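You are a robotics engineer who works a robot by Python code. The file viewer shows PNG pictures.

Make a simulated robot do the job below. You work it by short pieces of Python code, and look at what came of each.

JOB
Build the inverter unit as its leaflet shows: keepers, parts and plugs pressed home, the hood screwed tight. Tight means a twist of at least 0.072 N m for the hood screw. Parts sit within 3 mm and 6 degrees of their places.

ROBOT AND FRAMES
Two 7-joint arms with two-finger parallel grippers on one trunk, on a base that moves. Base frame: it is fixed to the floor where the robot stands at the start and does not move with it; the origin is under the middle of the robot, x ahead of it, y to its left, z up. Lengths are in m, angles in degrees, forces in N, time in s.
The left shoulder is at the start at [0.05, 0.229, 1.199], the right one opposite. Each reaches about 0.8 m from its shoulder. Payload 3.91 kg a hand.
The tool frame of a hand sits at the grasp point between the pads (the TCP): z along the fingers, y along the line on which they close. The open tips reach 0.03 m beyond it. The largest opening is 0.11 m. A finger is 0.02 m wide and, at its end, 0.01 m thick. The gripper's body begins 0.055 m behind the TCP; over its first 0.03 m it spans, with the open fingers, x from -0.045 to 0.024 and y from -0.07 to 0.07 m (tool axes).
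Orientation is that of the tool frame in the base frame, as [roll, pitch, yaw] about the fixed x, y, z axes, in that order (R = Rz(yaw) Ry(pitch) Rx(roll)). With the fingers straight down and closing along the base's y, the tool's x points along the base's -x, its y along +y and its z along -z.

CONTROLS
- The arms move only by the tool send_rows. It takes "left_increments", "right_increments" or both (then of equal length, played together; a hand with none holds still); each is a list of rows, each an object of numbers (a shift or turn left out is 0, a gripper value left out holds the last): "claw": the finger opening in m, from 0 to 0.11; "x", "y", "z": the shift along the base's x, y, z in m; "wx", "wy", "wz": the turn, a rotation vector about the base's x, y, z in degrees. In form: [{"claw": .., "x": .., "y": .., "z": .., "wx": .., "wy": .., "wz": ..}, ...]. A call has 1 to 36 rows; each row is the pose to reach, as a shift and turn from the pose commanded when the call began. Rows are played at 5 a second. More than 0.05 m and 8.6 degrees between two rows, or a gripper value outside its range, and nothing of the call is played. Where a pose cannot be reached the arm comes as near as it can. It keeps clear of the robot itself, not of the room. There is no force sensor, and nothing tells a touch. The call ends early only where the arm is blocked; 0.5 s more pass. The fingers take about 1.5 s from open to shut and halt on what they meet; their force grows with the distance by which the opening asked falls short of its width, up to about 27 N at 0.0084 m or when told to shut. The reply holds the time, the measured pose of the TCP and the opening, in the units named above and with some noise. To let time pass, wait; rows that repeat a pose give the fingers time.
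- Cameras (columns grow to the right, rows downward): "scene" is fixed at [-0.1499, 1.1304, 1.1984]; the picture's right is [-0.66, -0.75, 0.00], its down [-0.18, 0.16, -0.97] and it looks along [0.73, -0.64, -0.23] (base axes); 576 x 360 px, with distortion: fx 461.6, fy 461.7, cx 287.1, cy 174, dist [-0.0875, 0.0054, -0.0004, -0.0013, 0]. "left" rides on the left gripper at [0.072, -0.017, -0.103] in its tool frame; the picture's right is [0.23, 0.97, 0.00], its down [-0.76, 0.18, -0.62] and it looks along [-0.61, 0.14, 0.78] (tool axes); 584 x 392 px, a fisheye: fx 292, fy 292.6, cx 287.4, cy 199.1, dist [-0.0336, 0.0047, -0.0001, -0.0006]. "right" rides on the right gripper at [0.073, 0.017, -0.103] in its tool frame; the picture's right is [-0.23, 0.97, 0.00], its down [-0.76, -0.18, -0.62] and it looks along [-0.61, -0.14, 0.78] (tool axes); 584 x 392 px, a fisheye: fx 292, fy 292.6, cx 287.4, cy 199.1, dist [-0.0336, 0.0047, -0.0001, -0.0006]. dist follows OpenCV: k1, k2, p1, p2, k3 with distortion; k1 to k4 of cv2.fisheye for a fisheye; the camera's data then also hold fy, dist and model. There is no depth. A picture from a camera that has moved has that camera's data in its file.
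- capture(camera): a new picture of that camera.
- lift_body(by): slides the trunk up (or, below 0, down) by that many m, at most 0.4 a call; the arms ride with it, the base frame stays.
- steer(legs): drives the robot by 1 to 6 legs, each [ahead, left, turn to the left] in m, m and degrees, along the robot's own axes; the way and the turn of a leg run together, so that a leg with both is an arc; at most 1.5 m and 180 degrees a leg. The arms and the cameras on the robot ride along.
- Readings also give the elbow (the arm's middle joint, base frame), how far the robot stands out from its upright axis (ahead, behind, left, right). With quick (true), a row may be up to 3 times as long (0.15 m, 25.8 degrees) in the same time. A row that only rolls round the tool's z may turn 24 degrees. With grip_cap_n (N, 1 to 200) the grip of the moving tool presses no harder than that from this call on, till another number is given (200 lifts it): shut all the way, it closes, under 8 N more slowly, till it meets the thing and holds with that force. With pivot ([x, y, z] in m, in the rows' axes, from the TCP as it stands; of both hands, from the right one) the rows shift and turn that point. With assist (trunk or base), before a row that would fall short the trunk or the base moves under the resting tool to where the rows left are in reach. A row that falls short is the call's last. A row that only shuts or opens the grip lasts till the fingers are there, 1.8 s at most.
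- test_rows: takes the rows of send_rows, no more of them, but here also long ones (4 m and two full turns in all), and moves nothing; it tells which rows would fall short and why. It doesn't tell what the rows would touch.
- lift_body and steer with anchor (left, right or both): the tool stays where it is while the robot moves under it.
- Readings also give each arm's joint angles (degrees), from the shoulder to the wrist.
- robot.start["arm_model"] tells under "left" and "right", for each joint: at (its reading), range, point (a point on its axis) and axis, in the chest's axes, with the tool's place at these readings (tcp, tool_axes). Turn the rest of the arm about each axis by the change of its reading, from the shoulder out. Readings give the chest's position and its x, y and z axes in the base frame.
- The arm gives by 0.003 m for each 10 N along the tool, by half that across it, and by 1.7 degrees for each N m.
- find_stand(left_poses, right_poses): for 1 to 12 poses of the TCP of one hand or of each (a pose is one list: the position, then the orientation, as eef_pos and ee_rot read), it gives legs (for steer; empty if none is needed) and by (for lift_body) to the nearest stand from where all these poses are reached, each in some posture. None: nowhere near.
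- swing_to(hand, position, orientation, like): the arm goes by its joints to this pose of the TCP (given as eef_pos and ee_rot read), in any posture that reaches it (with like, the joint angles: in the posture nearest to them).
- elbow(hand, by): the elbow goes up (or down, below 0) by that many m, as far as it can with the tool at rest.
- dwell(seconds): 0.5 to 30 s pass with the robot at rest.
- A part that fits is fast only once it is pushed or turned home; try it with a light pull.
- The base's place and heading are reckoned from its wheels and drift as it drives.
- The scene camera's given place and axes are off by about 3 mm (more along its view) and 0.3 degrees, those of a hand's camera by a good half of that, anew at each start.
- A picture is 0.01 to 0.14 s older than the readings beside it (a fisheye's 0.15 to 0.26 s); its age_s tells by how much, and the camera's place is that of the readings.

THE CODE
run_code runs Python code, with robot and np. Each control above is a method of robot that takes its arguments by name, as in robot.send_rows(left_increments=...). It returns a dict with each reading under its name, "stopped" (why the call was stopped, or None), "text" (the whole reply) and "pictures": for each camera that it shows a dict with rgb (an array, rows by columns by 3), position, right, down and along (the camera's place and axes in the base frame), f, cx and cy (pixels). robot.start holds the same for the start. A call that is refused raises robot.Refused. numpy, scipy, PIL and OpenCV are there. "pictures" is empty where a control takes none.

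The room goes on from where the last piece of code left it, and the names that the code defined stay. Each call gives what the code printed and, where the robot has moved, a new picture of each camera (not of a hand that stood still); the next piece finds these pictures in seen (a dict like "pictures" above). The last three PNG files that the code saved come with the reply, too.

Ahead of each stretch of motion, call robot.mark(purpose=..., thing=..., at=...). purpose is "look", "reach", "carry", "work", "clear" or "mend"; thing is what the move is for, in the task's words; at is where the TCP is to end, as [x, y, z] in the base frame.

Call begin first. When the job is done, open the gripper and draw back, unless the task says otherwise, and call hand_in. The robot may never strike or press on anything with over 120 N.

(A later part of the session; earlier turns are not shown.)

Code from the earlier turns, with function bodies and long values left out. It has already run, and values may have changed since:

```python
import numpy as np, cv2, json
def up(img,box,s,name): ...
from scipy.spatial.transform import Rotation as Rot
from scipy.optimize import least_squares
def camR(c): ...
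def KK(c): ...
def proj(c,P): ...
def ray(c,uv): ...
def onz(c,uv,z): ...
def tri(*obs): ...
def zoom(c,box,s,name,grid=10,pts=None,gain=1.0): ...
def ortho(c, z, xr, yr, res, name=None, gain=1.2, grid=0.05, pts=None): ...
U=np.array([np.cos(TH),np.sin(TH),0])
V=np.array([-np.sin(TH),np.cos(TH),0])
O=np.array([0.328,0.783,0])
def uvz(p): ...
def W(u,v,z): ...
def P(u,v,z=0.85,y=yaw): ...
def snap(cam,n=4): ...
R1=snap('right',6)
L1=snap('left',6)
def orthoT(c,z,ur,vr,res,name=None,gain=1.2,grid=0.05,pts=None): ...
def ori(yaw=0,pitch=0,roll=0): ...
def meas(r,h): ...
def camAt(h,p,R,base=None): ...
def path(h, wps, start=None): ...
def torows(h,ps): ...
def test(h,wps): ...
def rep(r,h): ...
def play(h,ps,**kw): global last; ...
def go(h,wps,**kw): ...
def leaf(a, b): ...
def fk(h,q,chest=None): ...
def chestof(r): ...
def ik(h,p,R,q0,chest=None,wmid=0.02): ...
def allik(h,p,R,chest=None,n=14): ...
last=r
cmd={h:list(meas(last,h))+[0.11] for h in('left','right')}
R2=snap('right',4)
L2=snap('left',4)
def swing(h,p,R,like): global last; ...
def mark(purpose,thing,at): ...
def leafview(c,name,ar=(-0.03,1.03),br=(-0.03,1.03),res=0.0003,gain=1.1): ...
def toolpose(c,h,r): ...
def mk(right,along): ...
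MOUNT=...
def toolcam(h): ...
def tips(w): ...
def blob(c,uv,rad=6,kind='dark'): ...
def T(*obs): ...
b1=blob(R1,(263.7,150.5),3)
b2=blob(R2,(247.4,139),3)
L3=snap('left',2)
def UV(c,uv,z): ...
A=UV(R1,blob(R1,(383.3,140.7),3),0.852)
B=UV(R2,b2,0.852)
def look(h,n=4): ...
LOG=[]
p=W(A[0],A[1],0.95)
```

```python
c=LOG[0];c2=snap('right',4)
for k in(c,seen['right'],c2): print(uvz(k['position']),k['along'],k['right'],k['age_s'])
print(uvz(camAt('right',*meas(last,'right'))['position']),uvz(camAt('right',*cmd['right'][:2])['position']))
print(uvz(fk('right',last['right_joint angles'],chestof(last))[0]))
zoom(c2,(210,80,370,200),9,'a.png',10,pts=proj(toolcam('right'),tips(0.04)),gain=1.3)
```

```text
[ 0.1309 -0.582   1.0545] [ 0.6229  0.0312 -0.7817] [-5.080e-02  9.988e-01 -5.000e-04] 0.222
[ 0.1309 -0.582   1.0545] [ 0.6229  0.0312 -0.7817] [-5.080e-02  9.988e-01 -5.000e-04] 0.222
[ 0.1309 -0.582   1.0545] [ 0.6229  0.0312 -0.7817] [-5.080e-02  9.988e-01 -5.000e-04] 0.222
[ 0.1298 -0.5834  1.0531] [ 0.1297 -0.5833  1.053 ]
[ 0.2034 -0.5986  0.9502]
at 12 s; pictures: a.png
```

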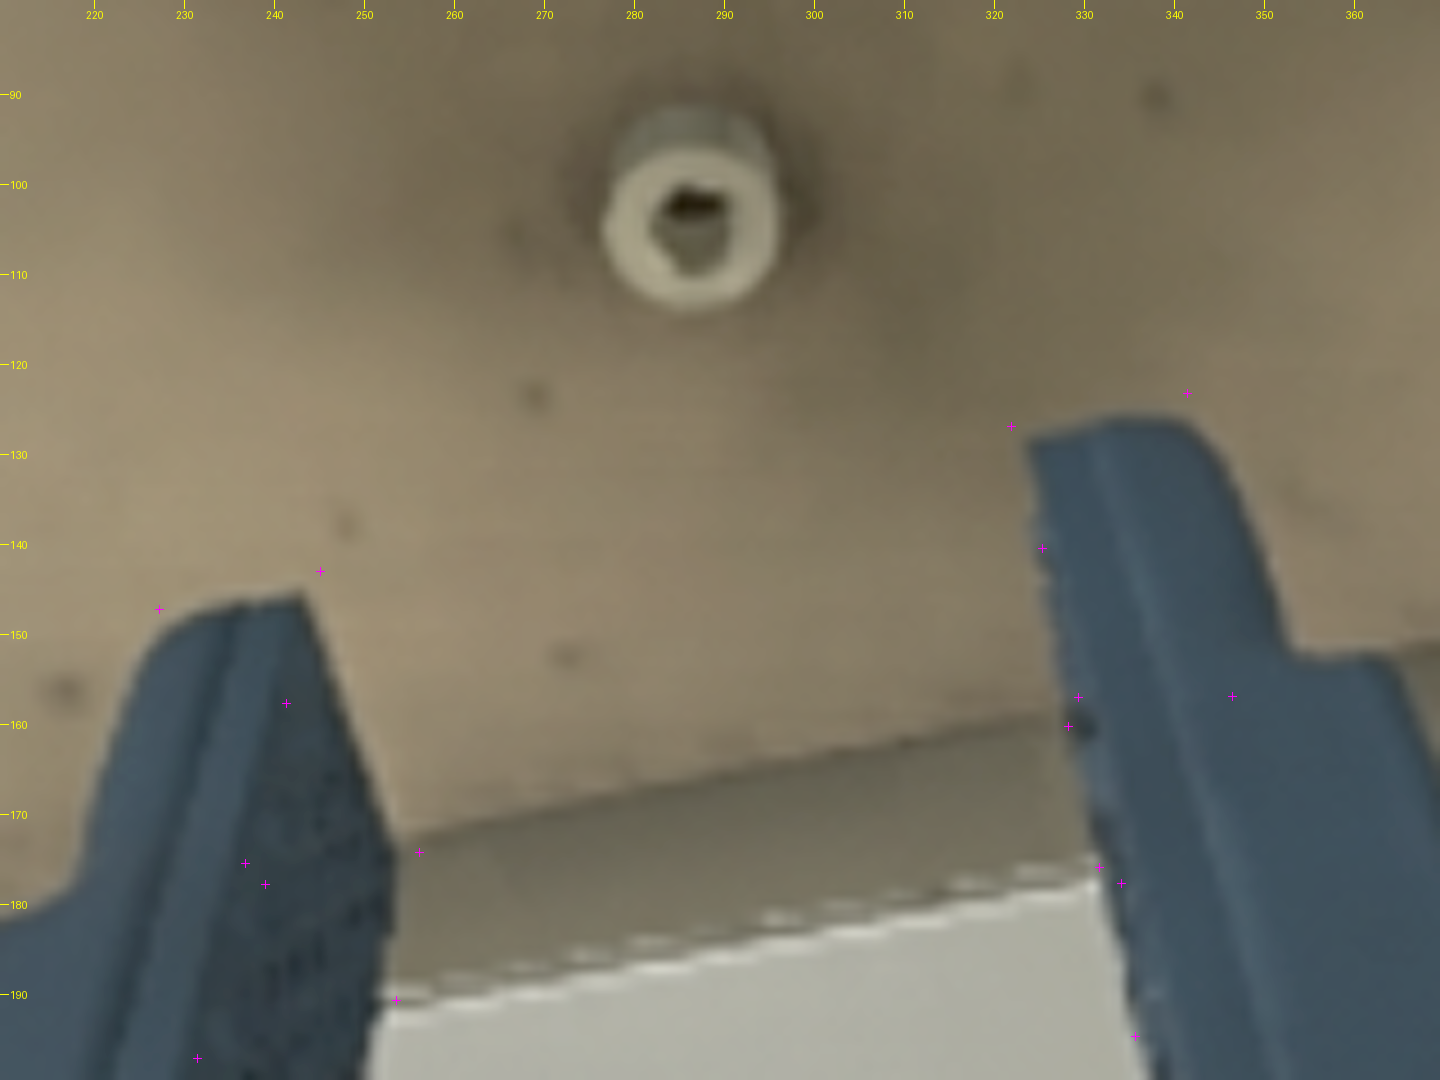

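```python
from scipy.ndimage import map_coordinates, gaussian_filter
def samp(c,P,ch=None):
    uv=proj(c,P);img=c['rgb'].astype(float)
    g=img.mean(2) if ch is None else img@np.array(ch,float)
    return map_coordinates(g,[uv[:,1],uv[:,0]],order=3,mode='nearest')
def circ(c,ctr,r0,sign=-1,span=0.0015,ch=None,ang=(0,360),n=48,fixr=False):
    # fit a horizontal circle (uvz ctr, z fixed) to the strongest radial edge; sign -1: darker outside
    ctr=np.array(ctr,float);r=r0
    for it in range(4):
        a=np.radians(np.linspace(ang[0],ang[1],n,endpoint=False));rs=r+np.linspace(-span,span,41)
        P=W(*ctr)+(rs[None,:,None]*(np.cos(a)[:,None,None]*U+np.sin(a)[:,None,None]*V))
        g=samp(c,P.reshape(-1,3),ch).reshape(n,-1);d=np.gradient(gaussian_filter(g,(0.5,1.5)),axis=1)*sign
        k=d[:,2:-2].argmax(1)+2;w=np.clip(d[np.arange(n),k],1e-3,None);w=np.minimum(w/np.median(w),1.5)
        e=np.c_[ctr[0]+rs[k]*np.cos(a),ctr[1]+rs[k]*np.sin(a)]
        f=least_squares(lambda x:w*(np.hypot(*(e-x[:2]).T)-(r0 if fixr else x[2]))*1000,[*ctr[:2],r],loss='soft_l1',f_scale=0.15)
        ctr[:2]=f.x[:2];r=r0 if fixr else f.x[2]
    return ctr,r,float(np.std(f.fun))
def px(c,p): return proj(c,W(*p))[0]
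def cpts(p,r,n=24): return [W(p[0]+r*np.cos(a),p[1]+r*np.sin(a),p[2]) for a in np.linspace(0,2*np.pi,n,endpoint=False)]
c=LOG[0]
s0=UV(c,(286.4,104.8),0.852);s,r_,e=circ(c,s0,0.007);print(s,r_,e);print(circ(c,s,0.0033,+1,0.001))
sa1,_,_=circ(R1,A,0.007);print(T((c,px(c,s)),(R1,px(R1,sa1))))
print('B',T((c,blob(c,(78,144.5),3)),(R2,b2)))
print('FR',T((c,blob(c,(523,11),3,'bright')),(R2,blob(R2,(518,76.3),3,'bright')),(L2,blob(L2,(23.8,77.7),3,'bright'))))
print('BR',T((c,blob(c,(522,100.5),3,'bright')),(R2,blob(R2,(513,125.3),3,'bright')),(L2,blob(L2,(31.3,128.5),3,'bright'))))
for a,b in[((180.5,50.7),(342.8,88.3)),((367.5,16.3),(438.8,81.3))]: print('hole',T((c,a),(R2,b)))
zoom(c,(440,0,584,170),7,'a.png',10,gain=1.3)
```

```text
[ 0.20278946 -0.59948562  0.852     ] 0.006991674228519474 0.18450965021319507
(array([ 0.20287736, -0.59937204,  0.852     ]), np.float64(0.0035282911420024413), 0.35946856447314063)
(array([ 0.2033, -0.5995,  0.8504]), array([ 0. , -0.1, -0.1,  0.3]))
B (array([ 0.179 , -0.7997,  0.8537]), array([-0. , -0.2, -0. ,  0.2]))
FR (array([ 0.1373, -0.4019,  0.8685]), array([-0.1, -0.2,  0.2, -0.4,  0.1,  0.7]))
BR (array([ 0.2169, -0.4017,  0.8682]), array([-0.1, -0.1,  0.2, -0.2, -0. ,  0.4]))
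hole (array([ 0.1413, -0.6655,  0.8429]), array([ 0. , -0.1, -0.1,  0.2]))
hole (array([ 0.1488, -0.5278,  0.8395]), array([-0.2,  0.3,  0.5, -0.5]))
at 12 s; pictures: a.png
```

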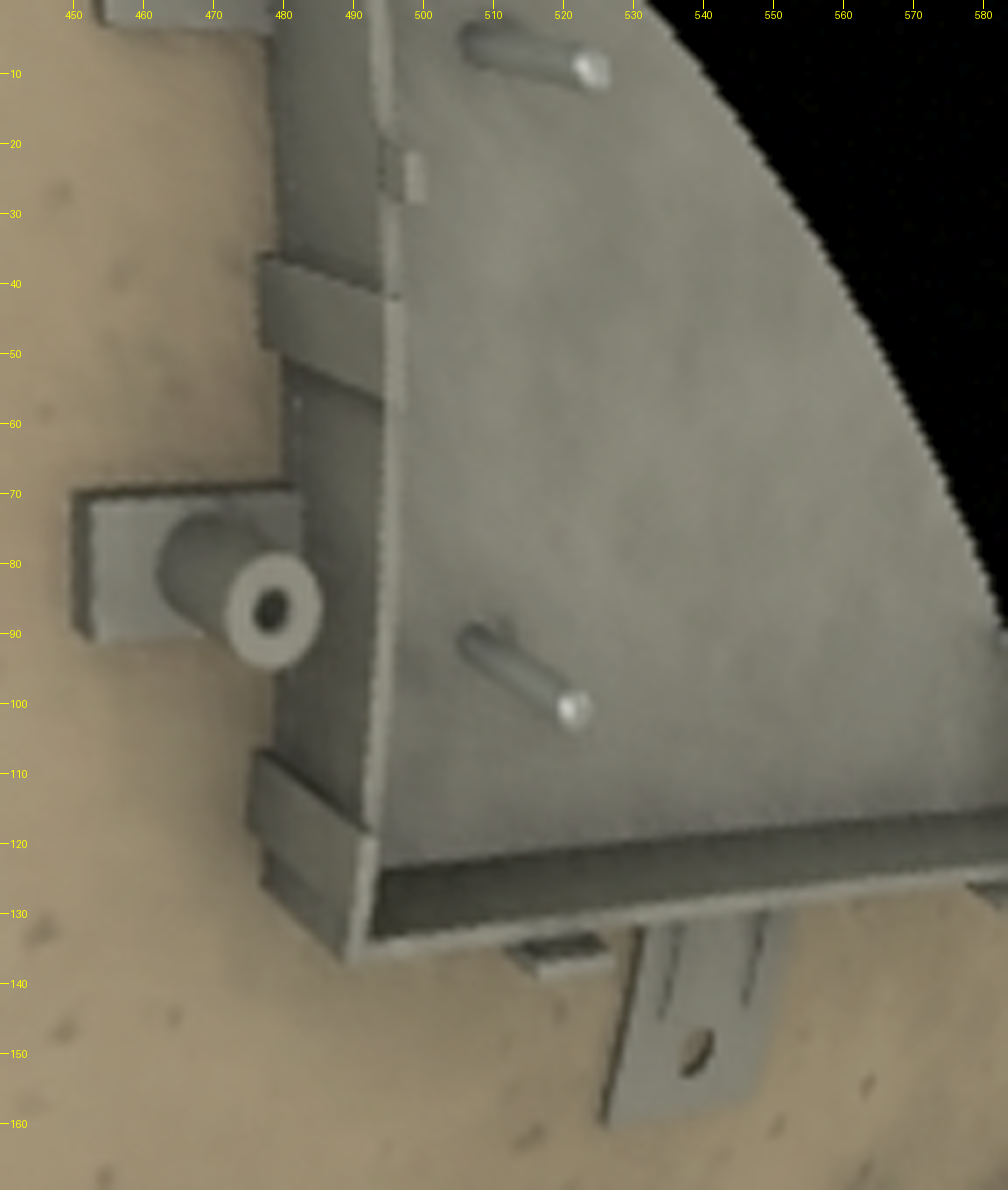

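```python
def tcp(c):
    h=c['h'];R=Rot.from_matrix(camR(c).T@MOUNT[h][1]);return c['position']-R.apply(MOUNT[h][0]),R
OFF={'left':np.zeros(3),'right':np.zeros(3)}
def look(h,n=4):
    c=snap(h,n);c.pop('rs');c['cmd']=list(cmd[h]);c['h']=h;c['r']={k:v for k,v in last.items() if k!='pictures'};LOG.append(c)
    p,R=tcp(c);d=p-cmd[h][0];c['off']=d
    print('  view',len(LOG)-1,h,'tcp',uvz(p),'tcp-cmd mm',(np.array([d@U,d@V,d[2]])*1000).round(1),'deg',np.degrees((R*cmd[h][1].inv()).as_rotvec()).round(2))
    return c
OFF['right']=tcp(LOG[0])[0]-cmd['right'][0]
def C(h,u,v,z): return W(u,v,z)-OFF[h]
p=C('right',0.2030,-0.5995,0.875);mark('reach','spacer',p)
go('right',[(p,None,0.03,0.025)])
c=look('right')
zoom(c,(210,100,370,220),9,'a.png',10,pts=np.r_[proj(toolcam('right'),tips(0.032)),proj(c,cpts((0.2030,-0.5995,0.852),0.007))],gain=1.3)
```

```text
right t 13.5 uvz [ 0.2047 -0.6002  0.873 ] err mm [ 2.9  0.7 -0.5] rot err [-0.1  0.1  0.1] grip 0.0295 stop None q [95.2, 43.8, -107.1, 111.7, -91.4, 76.3, -112.7]
  view 1 right tcp [ 0.2042 -0.6014  0.8739] tcp-cmd mm [ 2.3 -0.5  0.4] deg [-0.16  0.19  0.05]
at 13 s; pictures: scene, right, a.png
```

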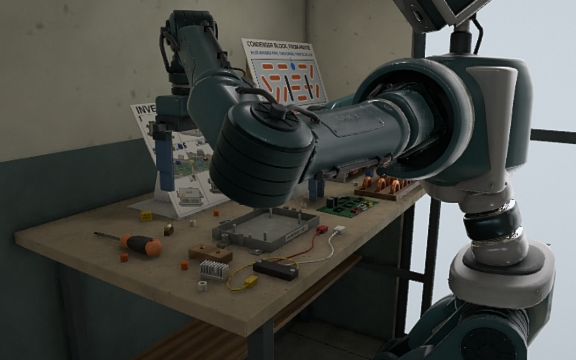

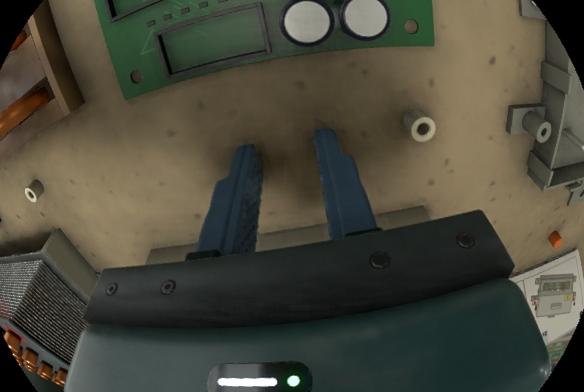

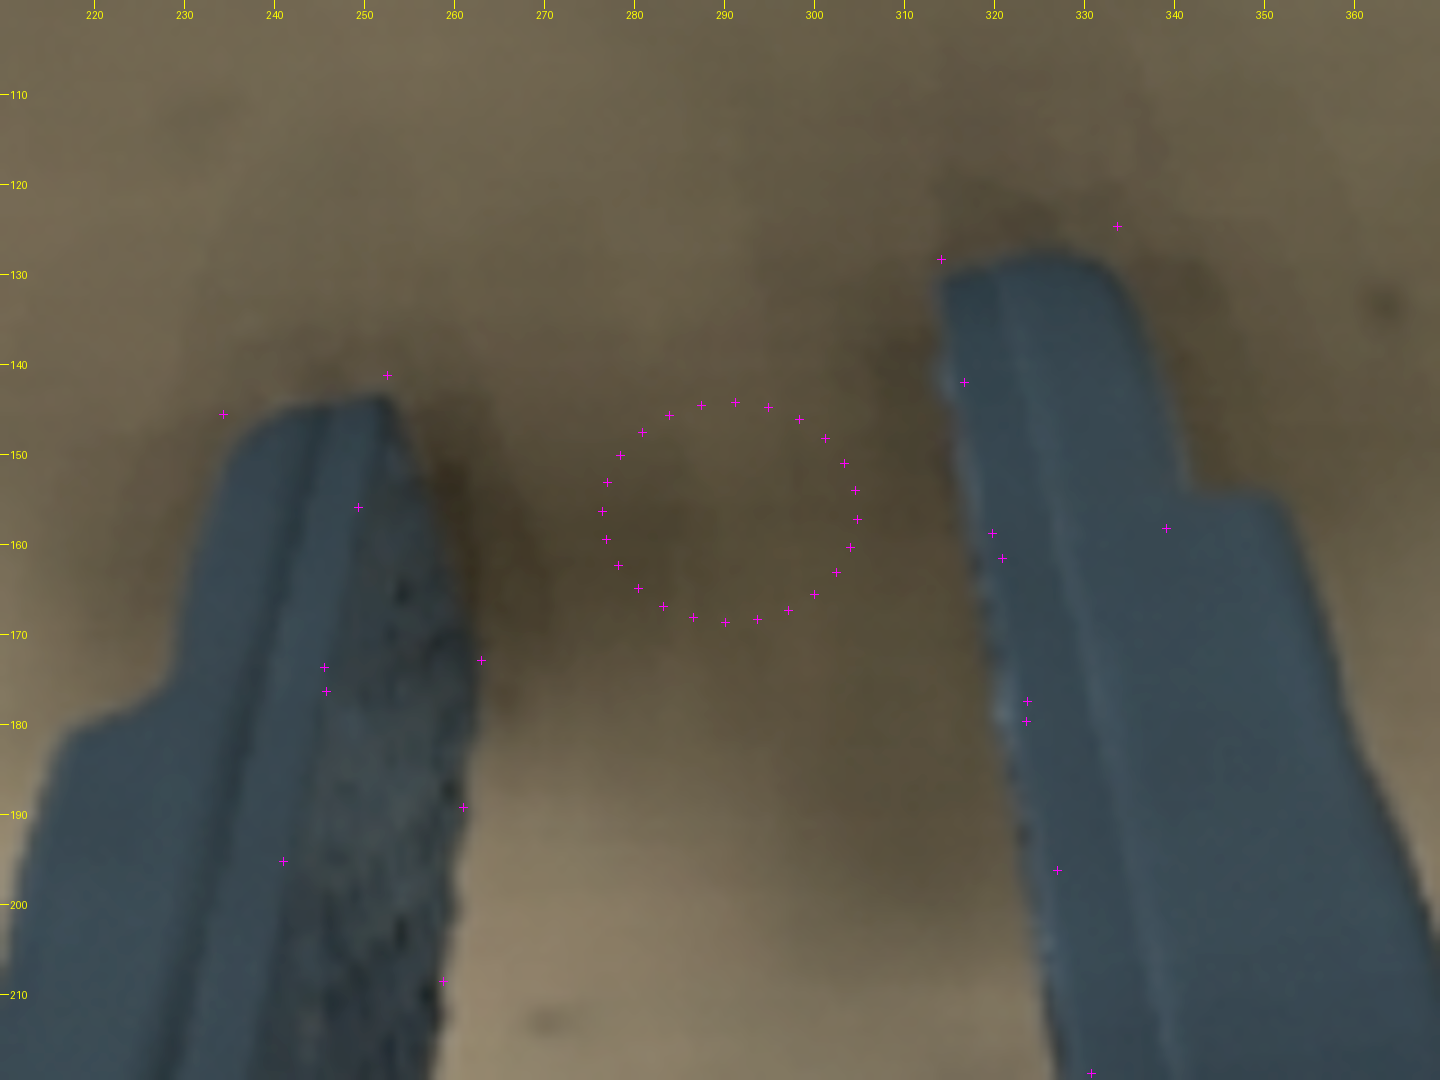

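```python
print(last['text'])
c=look('right');s=snap('scene',4)
zoom(c,(380,80,584,210),7,'a.png',10,gain=1.3)
zoom(s,(250,130,400,230),9,'b.png',10,gain=1.4)
print(UV(c,(422.5,128.5),0.852))
print(torows('right',path('right',[(cmd['right'][0]+[0,0,-0.076],None,0.02,0.025)])))
```

```text
t: 13.5
left_eef_pos: [0.4422, 0.7714, 1.054]
left_ee_rot: [179.9, -0.1, -164.1]
left_grip_width: 0.1102
left_joint angles: [56.2, 85.3, -29.2, 121.0, 102.4, -114.4, 37.0]
left_elbow: [0.1838, 0.8517, 1.1142]
right_eef_pos: [0.6893, 0.2618, 0.873]
right_ee_rot: [-179.9, -0.1, -164.0]
right_grip_width: 0.0295
right_joint angles: [95.2, 43.8, -107.1, 111.7, -91.4, 76.3, -112.7]
right_elbow: [0.6368, -0.0251, 1.1339]
right joints allow a turn about the tool's z of: [280.0, -60.0]
trunk travel left (down, up): [-0.339, 0.164]
robot x, y, heading: [0.2455, 0.3123, 15.7]
stands out: [0.461, 0.295, 0.601, 0.496]
chest position: [0.2417, 0.3101, 1.1201]
chest axes: [[0.962, 0.2729, 0.0003], [-0.2729, 0.962, 0.0], [-0.0003, -0.0001, 1.0]]
  view 2 right tcp [ 0.2042 -0.6014  0.8739] tcp-cmd mm [ 2.3 -0.5  0.4] deg [-0.16  0.19  0.05]
[ 0.1999 -0.5308  0.852 ]
[{'x': 0.0, 'y': 0.0, 'z': -0.019000000000000017, 'wx': 0.0, 'wy': 0.0, 'wz': 0.0, 'claw': 0.0275}, {'x': 0.0, 'y': 0.0, 'z': -0.038000000000000034, 'wx': 0.0, 'wy': 0.0, 'wz': 0.0, 'claw': 0.025}, {'x': 0.0, 'y': 0.0, 'z': -0.05699999999999994, 'wx': 0.0, 'wy': 0.0, 'wz': 0.0, 'claw': 0.0225}, {'x': 0.0, 'y': 0.0, 'z': -0.07599999999999996, 'wx': 0.0, 'wy': 0.0, 'wz': 0.0, 'claw': 0.02}]
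at 13 s; pictures: a.png, b.png
```

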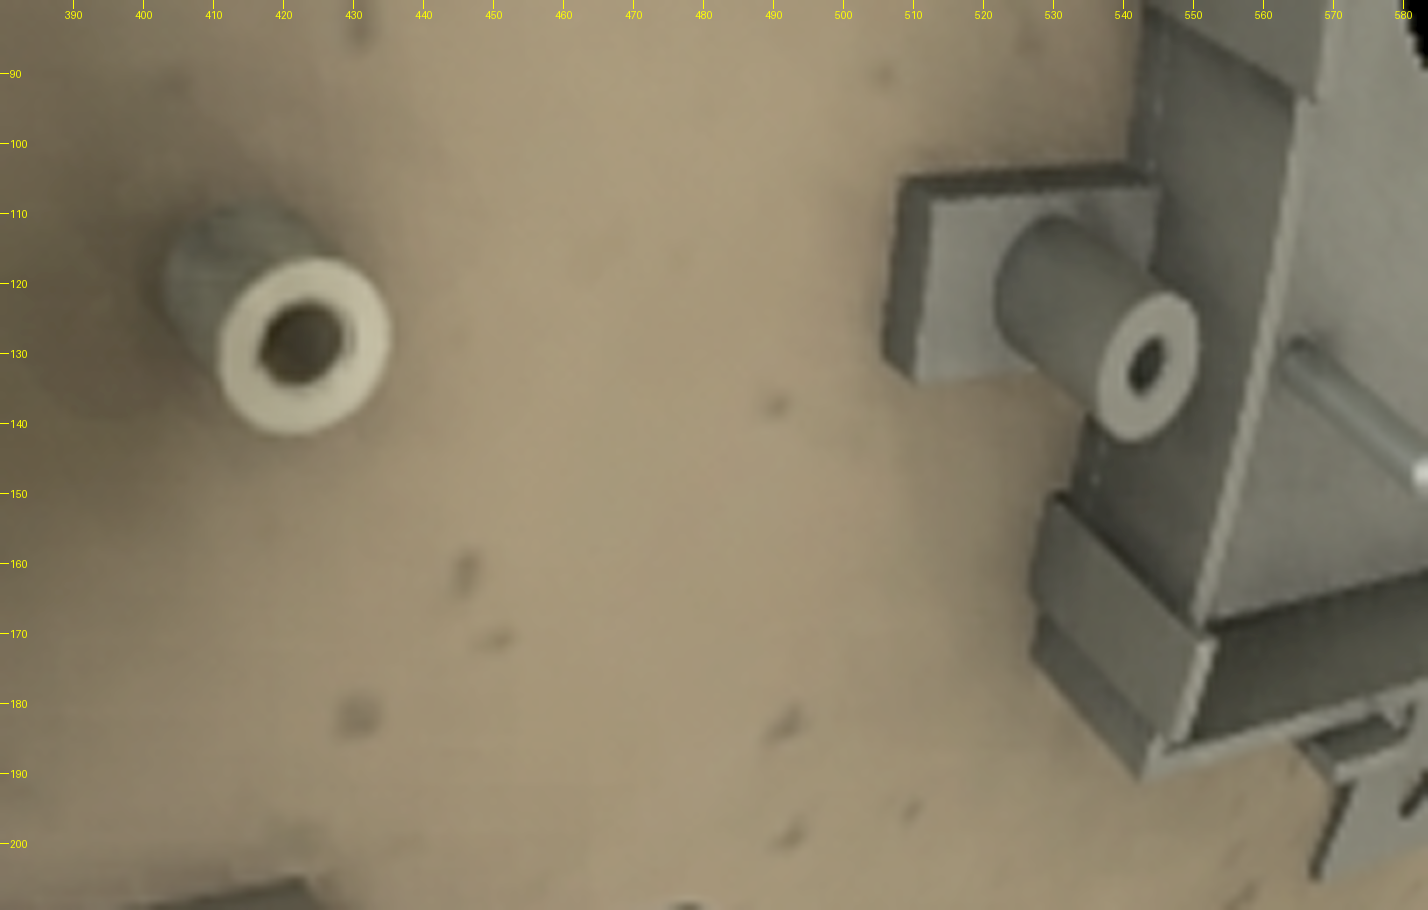

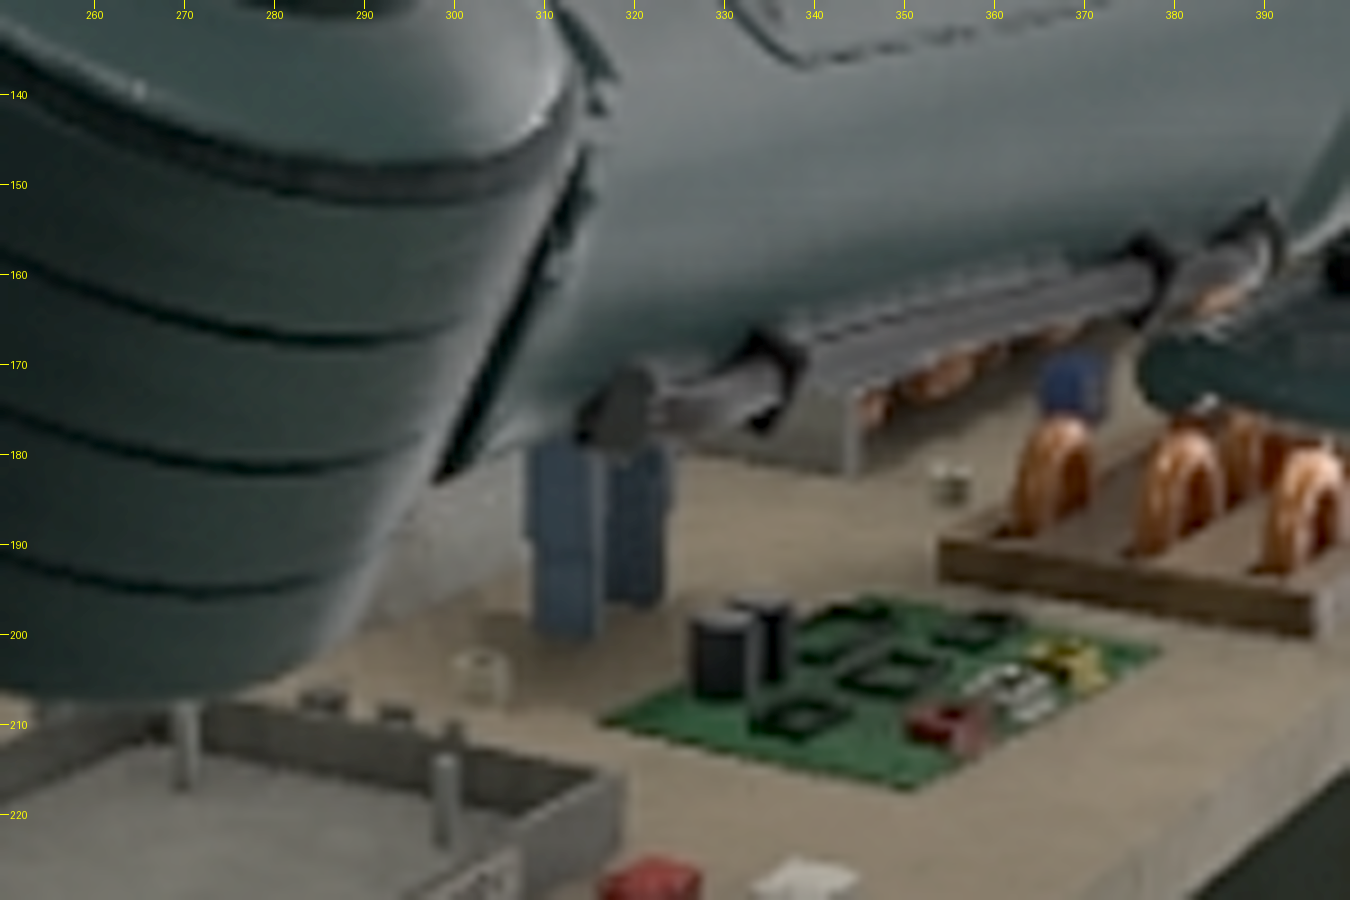

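```python
s,r_,e=circ(c,UV(c,(422.5,128.5),0.852),0.007);print(s,r_,e)
OFF['right']=(LOG[0]['off']+LOG[1]['off'])/2
p=C('right',s[0],s[1],0.902);mark('mend','spacer',C('right',s[0],s[1],0.875))
p0=cmd['right'][0]
go('right',[(p0+[0,0,0.02],None,None,0.02),(p0*0.7+p*0.3+[0,0,0.021],None,None,0.02),(p,None,None,0.025)])
c=look('right');s2,r_,e=circ(c,s,0.007);print(s2,r_,e,T((c,px(c,s2)),(LOG[2],px(LOG[2],s))))
```

```text
[ 0.20037993 -0.53045956  0.852     ] 0.006974278340744347 0.07270814156162755
Traceback (most recent call last):
  File "code24", line 3, in <module>
    OFF['right']=(LOG[0]['off']+LOG[1]['off'])/2
                  ~~~~~~^^^^^^^
KeyError: 'off'
at 13 s; pictures: none, as the robot has not moved
```

```python
OFF['right']=(OFF['right']+LOG[1]['off'])/2
p=C('right',s[0],s[1],0.902);mark('mend','spacer',C('right',s[0],s[1],0.875))
p0=cmd['right'][0]
go('right',[(p0+[0,0,0.02],None,None,0.02),(p0*0.7+p*0.3+[0,0,0.021],None,None,0.02),(p,None,None,0.025)])
c=look('right');s2,r_,e=circ(c,s,0.007);print(s2,r_,e,T((c,px(c,s2)),(LOG[2],px(LOG[2],s))))
```

```text
right t 14.9 uvz [ 0.2003 -0.5319  0.9009] err mm [ 1.7 -1.  -0.1] rot err [-0.2  0.1  0. ] grip 0.0295 stop None q [96.4, 32.7, -102.9, 109.4, -87.9, 79.6, -104.2]
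  view 3 right tcp [ 0.1994 -0.5314  0.9034] tcp-cmd mm [ 0.8 -0.5  2.4] deg [-0.27  0.21 -0.06]
[ 0.19959917 -0.52893827  0.852     ] 0.007108143443482714 0.6696753444831439 (array([ 0.2014, -0.5293,  0.8493]), array([ 0.1,  0.9, -0. , -0.7]))
at 15 s; pictures: scene, right
```

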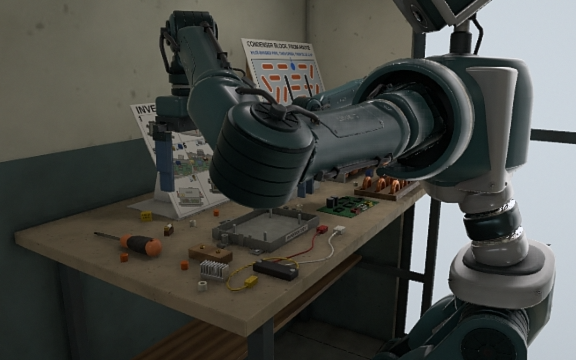

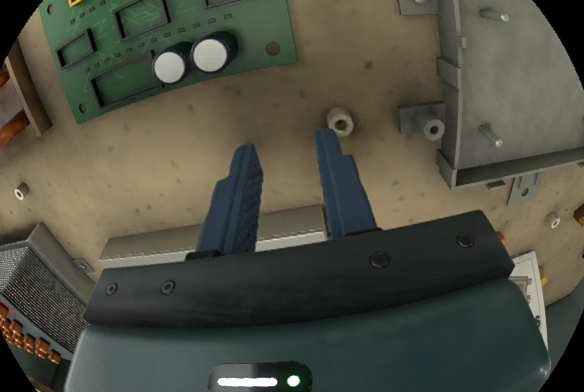

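```python
print('boss',UV(c,(434,129.5),0.862),UV(LOG[2],(543.3,131.5),0.862),UV(LOG[0],(478.3,86.7),0.862))
print('spacer',UV(c,(341,124),0.852))
print('board hole',UV(c,(273,48.5),0.842),UV(LOG[2],(412,26.5),0.842),UV(LOG[0],(367.5,16.3),0.842))
s_=snap('scene',4)
zoom(c,(280,80,460,200),8,'a.png',10,gain=1.3)
zoom(s_,(250,130,400,230),9,'b.png',10,gain=1.4)
```

```text
boss [ 0.2075 -0.445   0.862 ] [ 0.2054 -0.4481  0.862 ] [ 0.2051 -0.447   0.862 ]
spacer [ 0.1996 -0.4998  0.852 ]
board hole [ 0.1497 -0.5282  0.842 ] [ 0.1494 -0.529   0.842 ] [ 0.1484 -0.5282  0.842 ]
at 15 s; pictures: a.png, b.png
```

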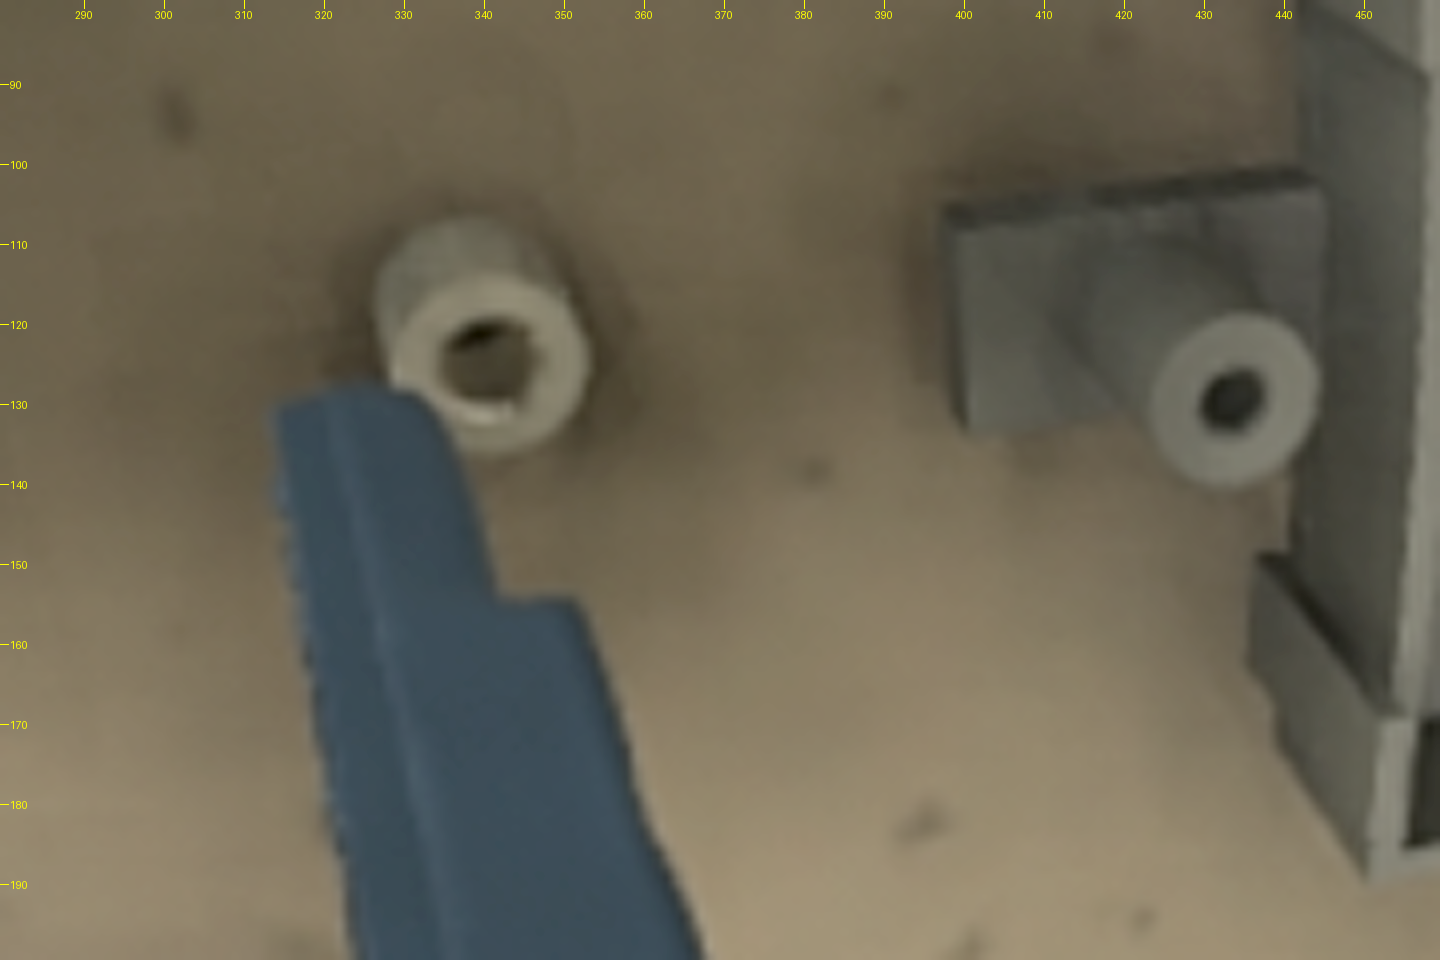

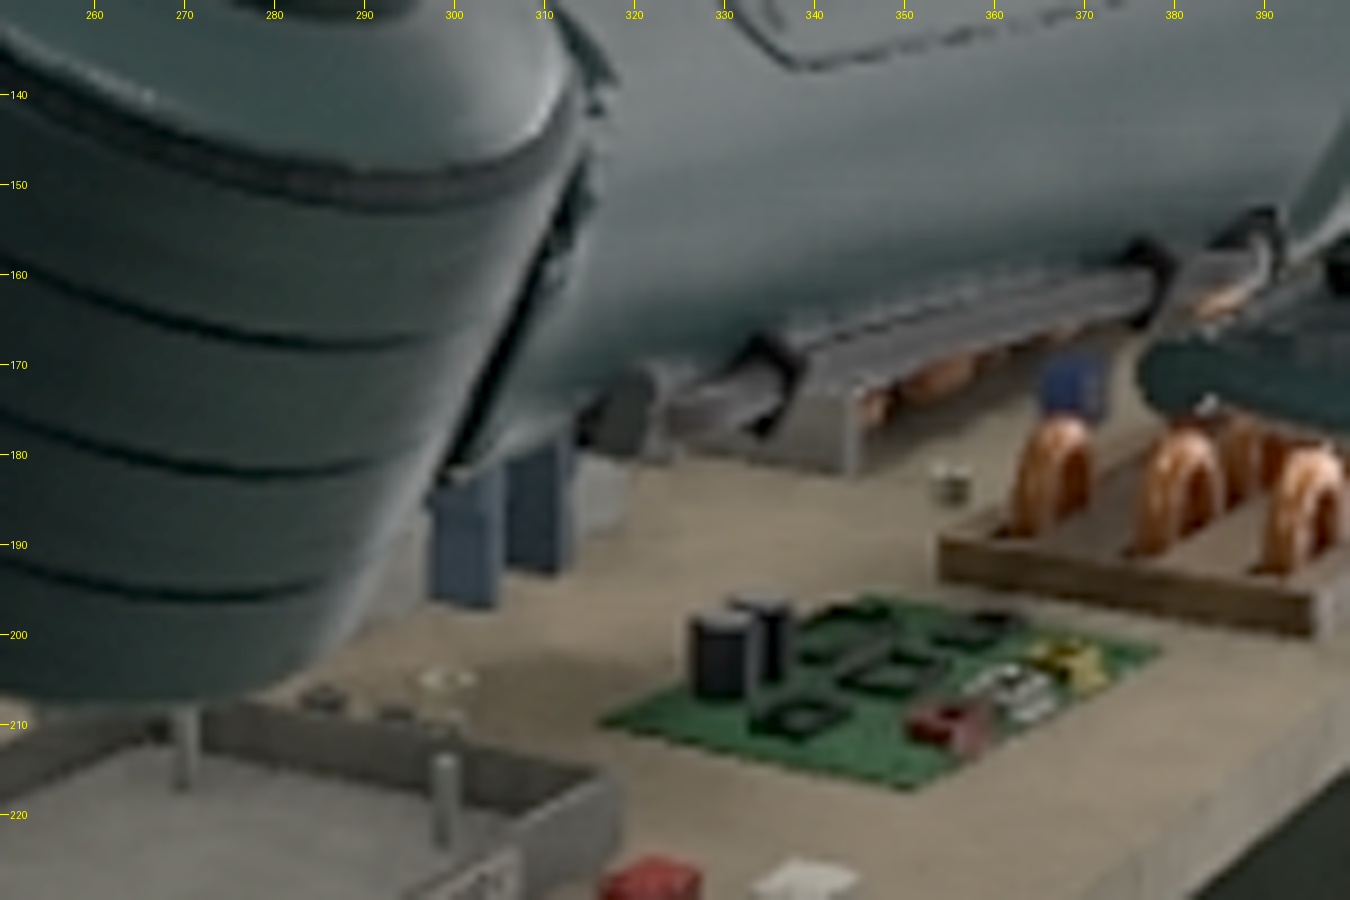

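```python
s,r_,e=circ(c,UV(c,(341,124),0.852),0.007,ang=(-110,150));print(s,r_,e)
p=C('right',s[0],s[1],0.895);mark('mend','spacer',C('right',s[0],s[1],0.875))
go('right',[(p,None,None,0.012)])
c=look('right');s2,r_,e=circ(c,s,0.007);print(s2,r_,e,T((c,px(c,s2)),(LOG[3],px(LOG[3],s))))
```

```text
[ 0.20061839 -0.49895243  0.852     ] 0.00622430492476979 0.4367668411783779
right t 16.0 uvz [ 0.2009 -0.4987  0.8944] err mm [2.  0.7 0.4] rot err [-0.2  0.1  0.1] grip 0.0295 stop None q [96.3, 26.4, -103.6, 105.9, -87.3, 78.4, -101.6]
  view 4 right tcp [ 0.2018 -0.496   0.8955] tcp-cmd mm [2.9 3.4 1.4] deg [-0.3   0.17  0.12]
[ 0.20019603 -0.49873673  0.852     ] 0.007130299100197661 0.33634917987942325 (array([ 0.2008, -0.4989,  0.851 ]), array([ 0.1,  0.3, -0.1, -0.3]))
at 16 s; pictures: scene, right
```

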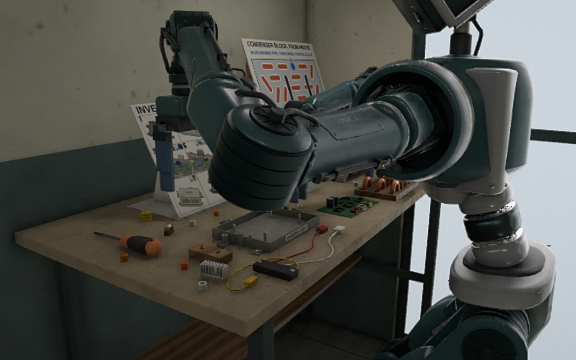

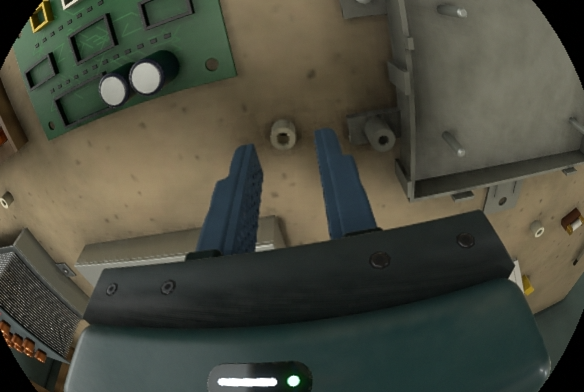

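```python
def oimg(c,z,ur,vr,res):
    us=np.arange(ur[1],ur[0],-res);vs=np.arange(vr[1],vr[0],-res)
    A,B=np.meshgrid(us,vs,indexing='ij');P=O+A.reshape(-1,1)*U+B.reshape(-1,1)*V+np.array([0,0,z])
    uv=proj(c,P).astype(np.float32).reshape(len(us),len(vs),2)
    return cv2.remap(c['rgb'],uv[...,0],uv[...,1],cv2.INTER_CUBIC)
def speck(c,z=0.840,ur=(0.0,0.42),vr=(-0.9,0.0),res=0.0004,thr=0.035):
    a=oimg(c,z,ur,vr,res).astype(float);g=np.log(a.mean(2)+5)
    d=gaussian_filter(g,6.0)-gaussian_filter(g,2.2)
    b=gaussian_filter(a,(2,2,0))+1;rg=b[...,0]/b[...,1];gb=b[...,1]/b[...,2]
    tab=((rg>1.06)&(rg<1.25)&(gb>1.12)&(gb<1.45)).astype(np.uint8);tab=cv2.erode(tab,np.ones((25,25),np.uint8))>0
    mx=cv2.dilate(d,np.ones((15,15)));ii,jj=np.nonzero((d==mx)&(d>thr)&tab);out=[]
    for i,j in zip(ii,jj):
        if min(i,j)<2 or i>d.shape[0]-3 or j>d.shape[1]-3: continue
        hxx=d[i+1,j]+d[i-1,j]-2*d[i,j];hyy=d[i,j+1]+d[i,j-1]-2*d[i,j];hxy=(d[i+1,j+1]+d[i-1,j-1]-d[i+1,j-1]-d[i-1,j+1])/4
        det=hxx*hyy-hxy**2
        if det<=0 or (hxx+hyy)**2/det>6: continue
        o=-np.linalg.solve([[hxx,hxy],[hxy,hyy]],[(d[i+1,j]-d[i-1,j])/2,(d[i,j+1]-d[i,j-1])/2])
        out.append([ur[1]-(i+o[0])*res,vr[1]-(j+o[1])*res,z])
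    out=np.array(out);return out,proj(c,[W(*p) for p in out])
def shifted(c,x):
    c=dict(c);c['position']=c['position']+x[0]*U+x[1]*V+np.array([0,0,x[2]]);M=camR(c)@Rot.from_rotvec(x[3:]).as_matrix().T;c['right'],c['down'],c['along']=M;return c
SP={i:speck(LOG[i],thr=0.02) for i in(0,2,3,4)}
for i in(2,3,4):
    P0=SP[0][0];P,q=SP[i];D=np.linalg.norm(P[:,None]-P0[None],axis=2);k=D.argmin(1);m=D.min(1)<0.005
    X=np.array([W(*p) for p in P0[k[m]]])
    f=least_squares(lambda x:(proj(shifted(LOG[i],np.r_[x,0,0,0]),X)-q[m]).ravel(),np.zeros(3),loss='cauchy',f_scale=0.5,x_scale=1e-3)
    e=uvz(meas(LOG[i]['r'],'right')[0])-uvz(tcp(LOG[i])[0])
    print(i,m.sum(),'corr mm',(f.x*1000).round(1),'med res',np.median(np.abs(f.fun)).round(2),' eef-cam',(e*1000).round(1))
print('view0 eef-cam',((uvz(meas(LOG[0]['r'],'right')[0])-uvz(tcp(LOG[0])[0]))*1000).round(1))
zoom(LOG[4],(0,0,584,260),2.5,'a.png',0,pts=SP[4][1])
```

```text
2 66 corr mm [-0.6  0.6  0.4] med res 0.26  eef-cam [ 0.5  1.2 -0.9]
3 47 corr mm [ 0.  -0.4 -2.2] med res 0.28  eef-cam [ 0.9 -0.5 -2.5]
4 55 corr mm [-1.7 -1.9 -0.3] med res 0.21  eef-cam [-0.9 -2.7 -1.1]
view0 eef-cam [-1.1 -1.4 -1.4]
at 16 s; pictures: a.png
```

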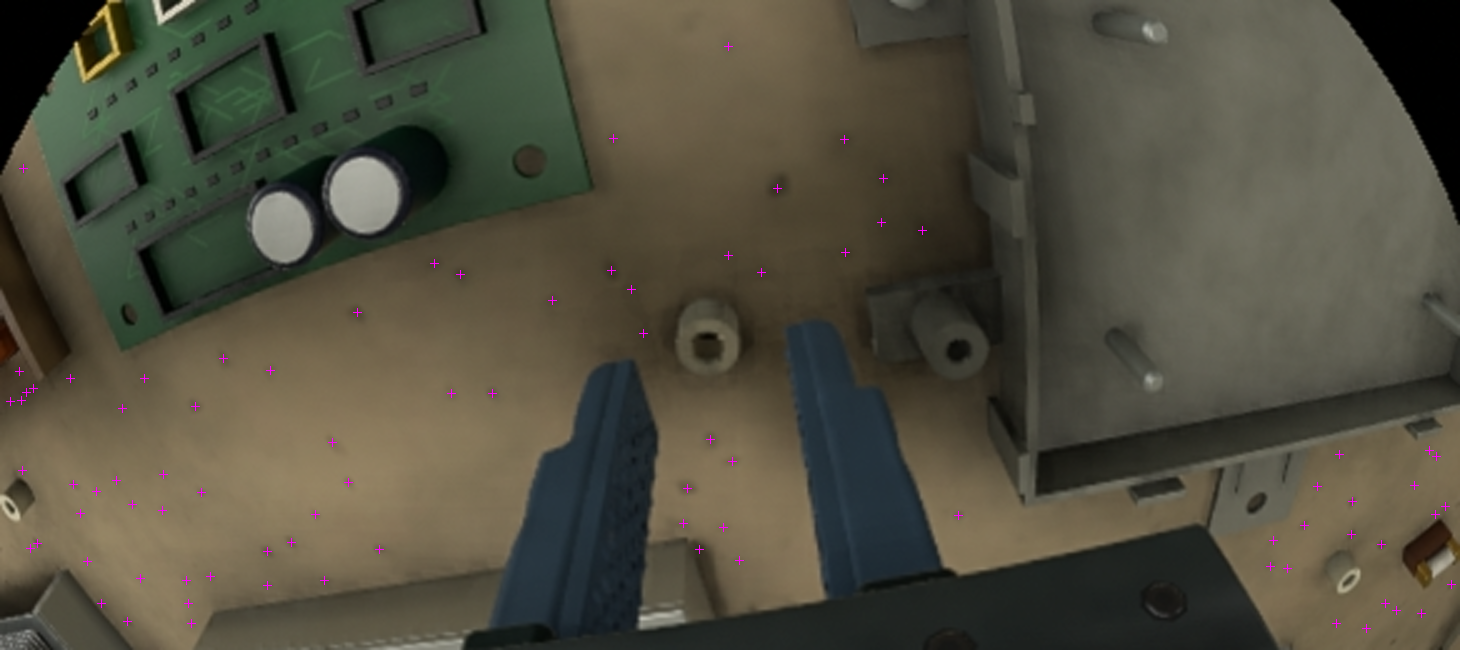

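```python
import scipy.sparse as sp
from scipy.sparse.linalg import spsolve
from scipy.spatial import cKDTree
B_=np.array([U,V,[0,0,1.]])
def Wn(p): return O+np.atleast_2d(p)@B_
def speck(c,z=0.840,ur=(-0.005,0.56),vr=(-1.0,-0.012),res=0.0004,thr=0.016):
    a=oimg(c,z,ur,vr,res).astype(np.float32);g=np.log(a.mean(2)+5)
    G=lambda x,s:cv2.GaussianBlur(x,(0,0),s)
    d=G(g,6.0)-G(g,2.2)
    b=G(a,2)+1;rg=b[...,0]/b[...,1];gb=b[...,1]/b[...,2]
    m=(rg>1.02)&(rg<1.3)&(gb>1.1)&(gb<1.5);r0,g0=np.median(rg[m]),np.median(gb[m])
    tab=((np.abs(rg-r0)<0.085)&(np.abs(gb-g0)<0.13)).astype(np.uint8);tab=cv2.erode(tab,np.ones((21,21),np.uint8))>0
    mx=cv2.dilate(d,np.ones((15,15)));ii,jj=np.nonzero((d==mx)&(d>thr)&(d<0.2)&tab);out=[]
    for i,j in zip(ii,jj):
        if min(i,j)<2 or i>d.shape[0]-3 or j>d.shape[1]-3: continue
        hxx=d[i+1,j]+d[i-1,j]-2*d[i,j];hyy=d[i,j+1]+d[i,j-1]-2*d[i,j];hxy=(d[i+1,j+1]+d[i-1,j-1]-d[i+1,j-1]-d[i-1,j+1])/4
        det=hxx*hyy-hxy**2
        if det<=0 or (hxx+hyy)**2/det>6.5: continue
        o=-np.linalg.solve([[hxx,hxy],[hxy,hyy]],[(d[i+1,j]-d[i-1,j])/2,(d[i,j+1]-d[i,j-1])/2])
        out.append([ur[1]-(i+o[0])*res,vr[1]-(j+o[1])*res,z])
    out=np.array(out).reshape(-1,3)
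    k=~((out[:,1]<-0.705)&(out[:,0]<0.16))&~((out[:,0]>0.39)&(out[:,1]<-0.22))&~((np.abs(out[:,1]+0.15)<0.035)&(np.abs(out[:,0]-0.19)<0.055))
    out=out[k];P=Wn(out);k=np.linalg.norm(P-c['position'],axis=1)<0.5
    return proj(c,P[k])
def onplane(c,q,z=0.840): return (np.atleast_2d(onz(c,q,z))-O)@B_.T
def prior(c):
    # mean of the picture's pose and the pose from the arm's reading
    k=dict(c)
    if 'r' in c:
        e=camAt(c['h'],*meas(c['r'],c['h']));k['position']=(c['position']+e['position'])/2
        dr=Rot.from_matrix(camR(e).T@camR(c)).as_rotvec();k=shifted(k,np.r_[0,0,0,dr/2])
    return k
def setpose(c,k):
    for n in('position','right','down','along'): c[n]=k[n]
R1['h']=R2['h']='right';L1['h']=L2['h']='left'
VIEWS=[]
def addview(c,loose=1):
    c['raw']={n:c[n] for n in('position','right','down','along')};c['pri']={n:prior(c)[n] for n in('position','right','down','along')}
    setpose(c,c['pri']);c['q']=speck(c);c['loose']=loose;VIEWS.append(c)
for c,l in[(LOG[0],1),(LOG[2],1),(LOG[3],1),(LOG[4],1),(R2,1),(R1,2),(L2,1),(L1,2)]: addview(c,l);print(len(c['q']),end=' ')
def pnp(c,M,tol0=0.004):
    P=onplane(c,c['q']);t=cKDTree(M[:,:2])
    # coarse vote
    d=np.concatenate([M[j,:2]-P[i,:2] for i,j in enumerate(t.query_ball_point(P[:,:2],tol0*1.5)) if len(j)])
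    n=(np.linalg.norm(d[:,None]-d[None],axis=2)<0.001).sum(1);o=d[n.argmax()]
    k=shifted(c,np.r_[o,0,0,0,0]);pr=dict(c);setpose(pr,c['pri2'] if 'pri2' in c else c['pri'])
    for tol in(4,2.5,1.5,1.2):
        Q=proj(k,Wn(M));dd,j=cKDTree(Q).query(c['q']);m=dd<tol;X=Wn(M[j[m]]);q=c['q'][m]
        def f(x):
            kk=shifted(k,x);return np.r_[(proj(kk,X)-q).ravel()/0.3,(kk['position']-pr['position'])/0.002,Rot.from_matrix(camR(kk).T@camR(pr)).as_rotvec()/0.003]
        r=least_squares(f,np.zeros(6),loss='soft_l1',x_scale=1e-3);k=shifted(k,r.x)
    setpose(c,k);sig=np.sqrt(np.diag(np.linalg.inv(r.jac.T@r.jac)))
    return int(m.sum()),round(float(np.median(np.abs(r.fun[:-6]))*0.3),2),(sig[:3]*1000).round(2)
M=onplane(VIEWS[0],VIEWS[0]['q'])
for c in VIEWS[1:]:
    print(pnp(c,M),((uvz(c['position'])-uvz(c['pri']['position']))*1000).round(1),np.degrees(Rot.from_matrix(camR(c).T@camR(c['pri'])).as_rotvec()).round(2))
    P=onplane(c,c['q']);M=np.r_[M,P[cKDTree(M).query(P)[0]>0.003]]
```

```text
143 113 126 113 121 29 51 45 (75, 0.1, array([0.13, 0.1 , 0.11])) [-0.7 -0.4  1. ] [-0.19  0.3   0.03]
(79, 0.15, array([0.22, 0.11, 0.18])) [-1.  -0.4 -1.8] [-0.27  0.09  0.12]
(81, 0.16, array([0.18, 0.1 , 0.17])) [-1.3 -1.1 -0.5] [-0.16  0.04 -0.05]
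(70, 0.12, array([0.93, 0.55, 0.55])) [-0.6 -0.8  2.7] [-0.14  0.22  0.02]
(21, 0.11, array([1.16, 1.22, 0.85])) [-1.6 -0.8  3.9] [-0.08  0.03  0.03]
(1, 0.03, array([1.73, 1.35, 1.77])) [-1.  -0.7 -0.7] [-0.03  0.06 -0.04]
(25, 0.11, array([0.93, 0.95, 0.68])) [-0.6  0.7  0.5] [-0.06  0.05 -0.04]
at 16 s; pictures: none, as the robot has not moved
```

```python
MC={'left':np.zeros(6),'right':np.zeros(6)}  # mount correction in camera axes: shift, turn
def applymc(pri,mc):
    k=dict(pri);Rc=camR(k);k['position']=k['position']+Rc.T@mc[:3];k['right'],k['down'],k['along']=Rot.from_rotvec(mc[3:]).as_matrix().T@Rc;return k
def BA(iters=4,verbose=True):
    global M
    for it in range(iters):
        # associate
        t=None;pts=[];obs=[]
        order=sorted(range(len(VIEWS)),key=lambda i:VIEWS[i]['position'][2])
        for i in order:
            c=VIEWS[i];P=onplane(c,c['q']);rngs=np.linalg.norm(Wn(P)-c['position'],axis=1)
            if pts:
                Q=proj(c,Wn(np.array(pts)));dd,j=cKDTree(Q).query(c['q']);d3=np.linalg.norm(np.array(pts)[j]-P,axis=1)
            for n in range(len(P)):
                if t is not None and dd[n]<1.3: obs.append((i,j[n],n))
                elif t is None or d3[n]>0.002: pts.append(P[n]);obs.append((i,len(pts)-1,n))
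            t=1
        obs=np.array(obs);cnt=np.bincount(obs[:,1]);keep=cnt>=2;idx=np.cumsum(keep)-1;allp=np.array(pts)
        obs=obs[keep[obs[:,1]]];obs[:,1]=idx[obs[:,1]];pts=allp[keep];nv=len(VIEWS);npt=len(pts);N=6*nv+2*npt+12
        for gn in range(3):
            rows=[];cols=[];vals=[];res=[];r0=0;er=[]
            def add(J,cidx):
                rr,cc=np.meshgrid(np.arange(J.shape[0])+r0,cidx,indexing='ij');rows.append(rr.ravel());cols.append(cc.ravel());vals.append(J.ravel())
            for i,c in enumerate(VIEWS):
                o=obs[obs[:,0]==i]
                if len(o):
                    X=Wn(pts[o[:,1]]);q=c['q'][o[:,2]];p0=proj(c,X);e=(p0-q);er.append(np.abs(e).ravel())
                    w=np.repeat(1/0.25/np.sqrt(1+(np.linalg.norm(e,axis=1)/0.35)**2),2)
                    J=np.stack([(proj(shifted(c,np.eye(6)[a]*1e-5),X)-p0).ravel()/1e-5 for a in range(6)],1)*w[:,None]
                    add(J,6*i+np.arange(6))
                    for a in range(2): rows.append(np.arange(len(w))+r0);cols.append(6*nv+2*np.repeat(o[:,1],2)+a);vals.append(-J[:,a])
                    res.append(e.ravel()*w);r0+=len(w)
                hb=N-12+(0 if c['h']=='left' else 6);sg=np.r_[[0.0011*c['loose']]*3,[0.0018*c['loose']]*3]
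                def f(x,y):
                    k=shifted(c,x);pr=applymc(c['pri'],MC[c['h']]+y);return np.r_[k['position']-pr['position'],Rot.from_matrix(camR(k).T@camR(pr)).as_rotvec()]/sg
                z6=np.zeros(6);f0=f(z6,z6)
                add(np.stack([(f(np.eye(6)[a]*1e-5,z6)-f0)/1e-5 for a in range(6)],1),6*i+np.arange(6));add(np.stack([(f(z6,np.eye(6)[a]*1e-5)-f0)/1e-5 for a in range(6)],1),hb+np.arange(6));res.append(f0);r0+=6
            for h,hb in(('left',N-12),('right',N-6)):
                sg=np.r_[[0.0015]*3,[0.003]*3];add(np.diag(1/sg),hb+np.arange(6));res.append(MC[h]/sg);r0+=6
            J=sp.csr_matrix((np.concatenate(vals),(np.concatenate(rows),np.concatenate(cols))),shape=(r0,N));res=np.concatenate(res)
            dx=spsolve((J.T@J+sp.eye(N)*1e-3).tocsc(),-J.T@res)
            for i,c in enumerate(VIEWS): setpose(c,shifted(c,dx[6*i:6*i+6]))
            pts[:,:2]+=dx[6*nv:N-12].reshape(-1,2);MC['left']+=dx[N-12:N-6];MC['right']+=dx[N-6:]
    M=np.r_[pts,allp[~keep]] if nv<20 else pts
    if verbose:
        print('pts',npt,'med',np.median(np.concatenate(er)).round(3),{h:np.r_[MC[h][:3]*1000,np.degrees(MC[h][3:])].round(2) for h in MC})
        for i,c in enumerate(VIEWS[-12:]):
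            pr=applymc(c['pri'],MC[c['h']]);print(' ',c['h'],(obs[:,0]==i+max(0,nv-12)).sum(),((uvz(c['position'])-uvz(pr['position']))*1000).round(1),np.degrees(Rot.from_matrix(camR(c).T@camR(pr)).as_rotvec()).round(2))
BA()
zoom(R2,(170,150,210,195),16,'a.png',5,gain=1.6);zoom(R2,(380,108,420,158),16,'b.png',5,gain=1.6)
```

```text
pts 157 med 0.063 {'left': array([ 0.49,  0.2 ,  0.28, -0.03,  0.07, -0.01]), 'right': array([-0.58, -0.64,  0.68, -0.06,  0.04,  0.04])}
  right 104 [ 0.4  0.4 -0.4] [ 0.19 -0.19 -0.05]
  right 82 [0.2 0.5 0.9] [-0.09  0.14 -0.03]
  right 93 [-0.1 -0.2 -1.5] [-0.11 -0.01  0.12]
  right 85 [-0.4 -0.9  0.1] [-0.01  0.   -0.05]
  right 73 [-0.2  0.   0.2] [ 0.04  0.03 -0.  ]
  right 21 [0.1 0.3 0.7] [-0.   -0.01  0.03]
  left 26 [ 0.   0.  -0.3] [0.02 0.   0.01]
  left 25 [0.4 1.2 0.9] [-0.01 -0.01  0.02]
at 16 s; pictures: a.png, b.png
```

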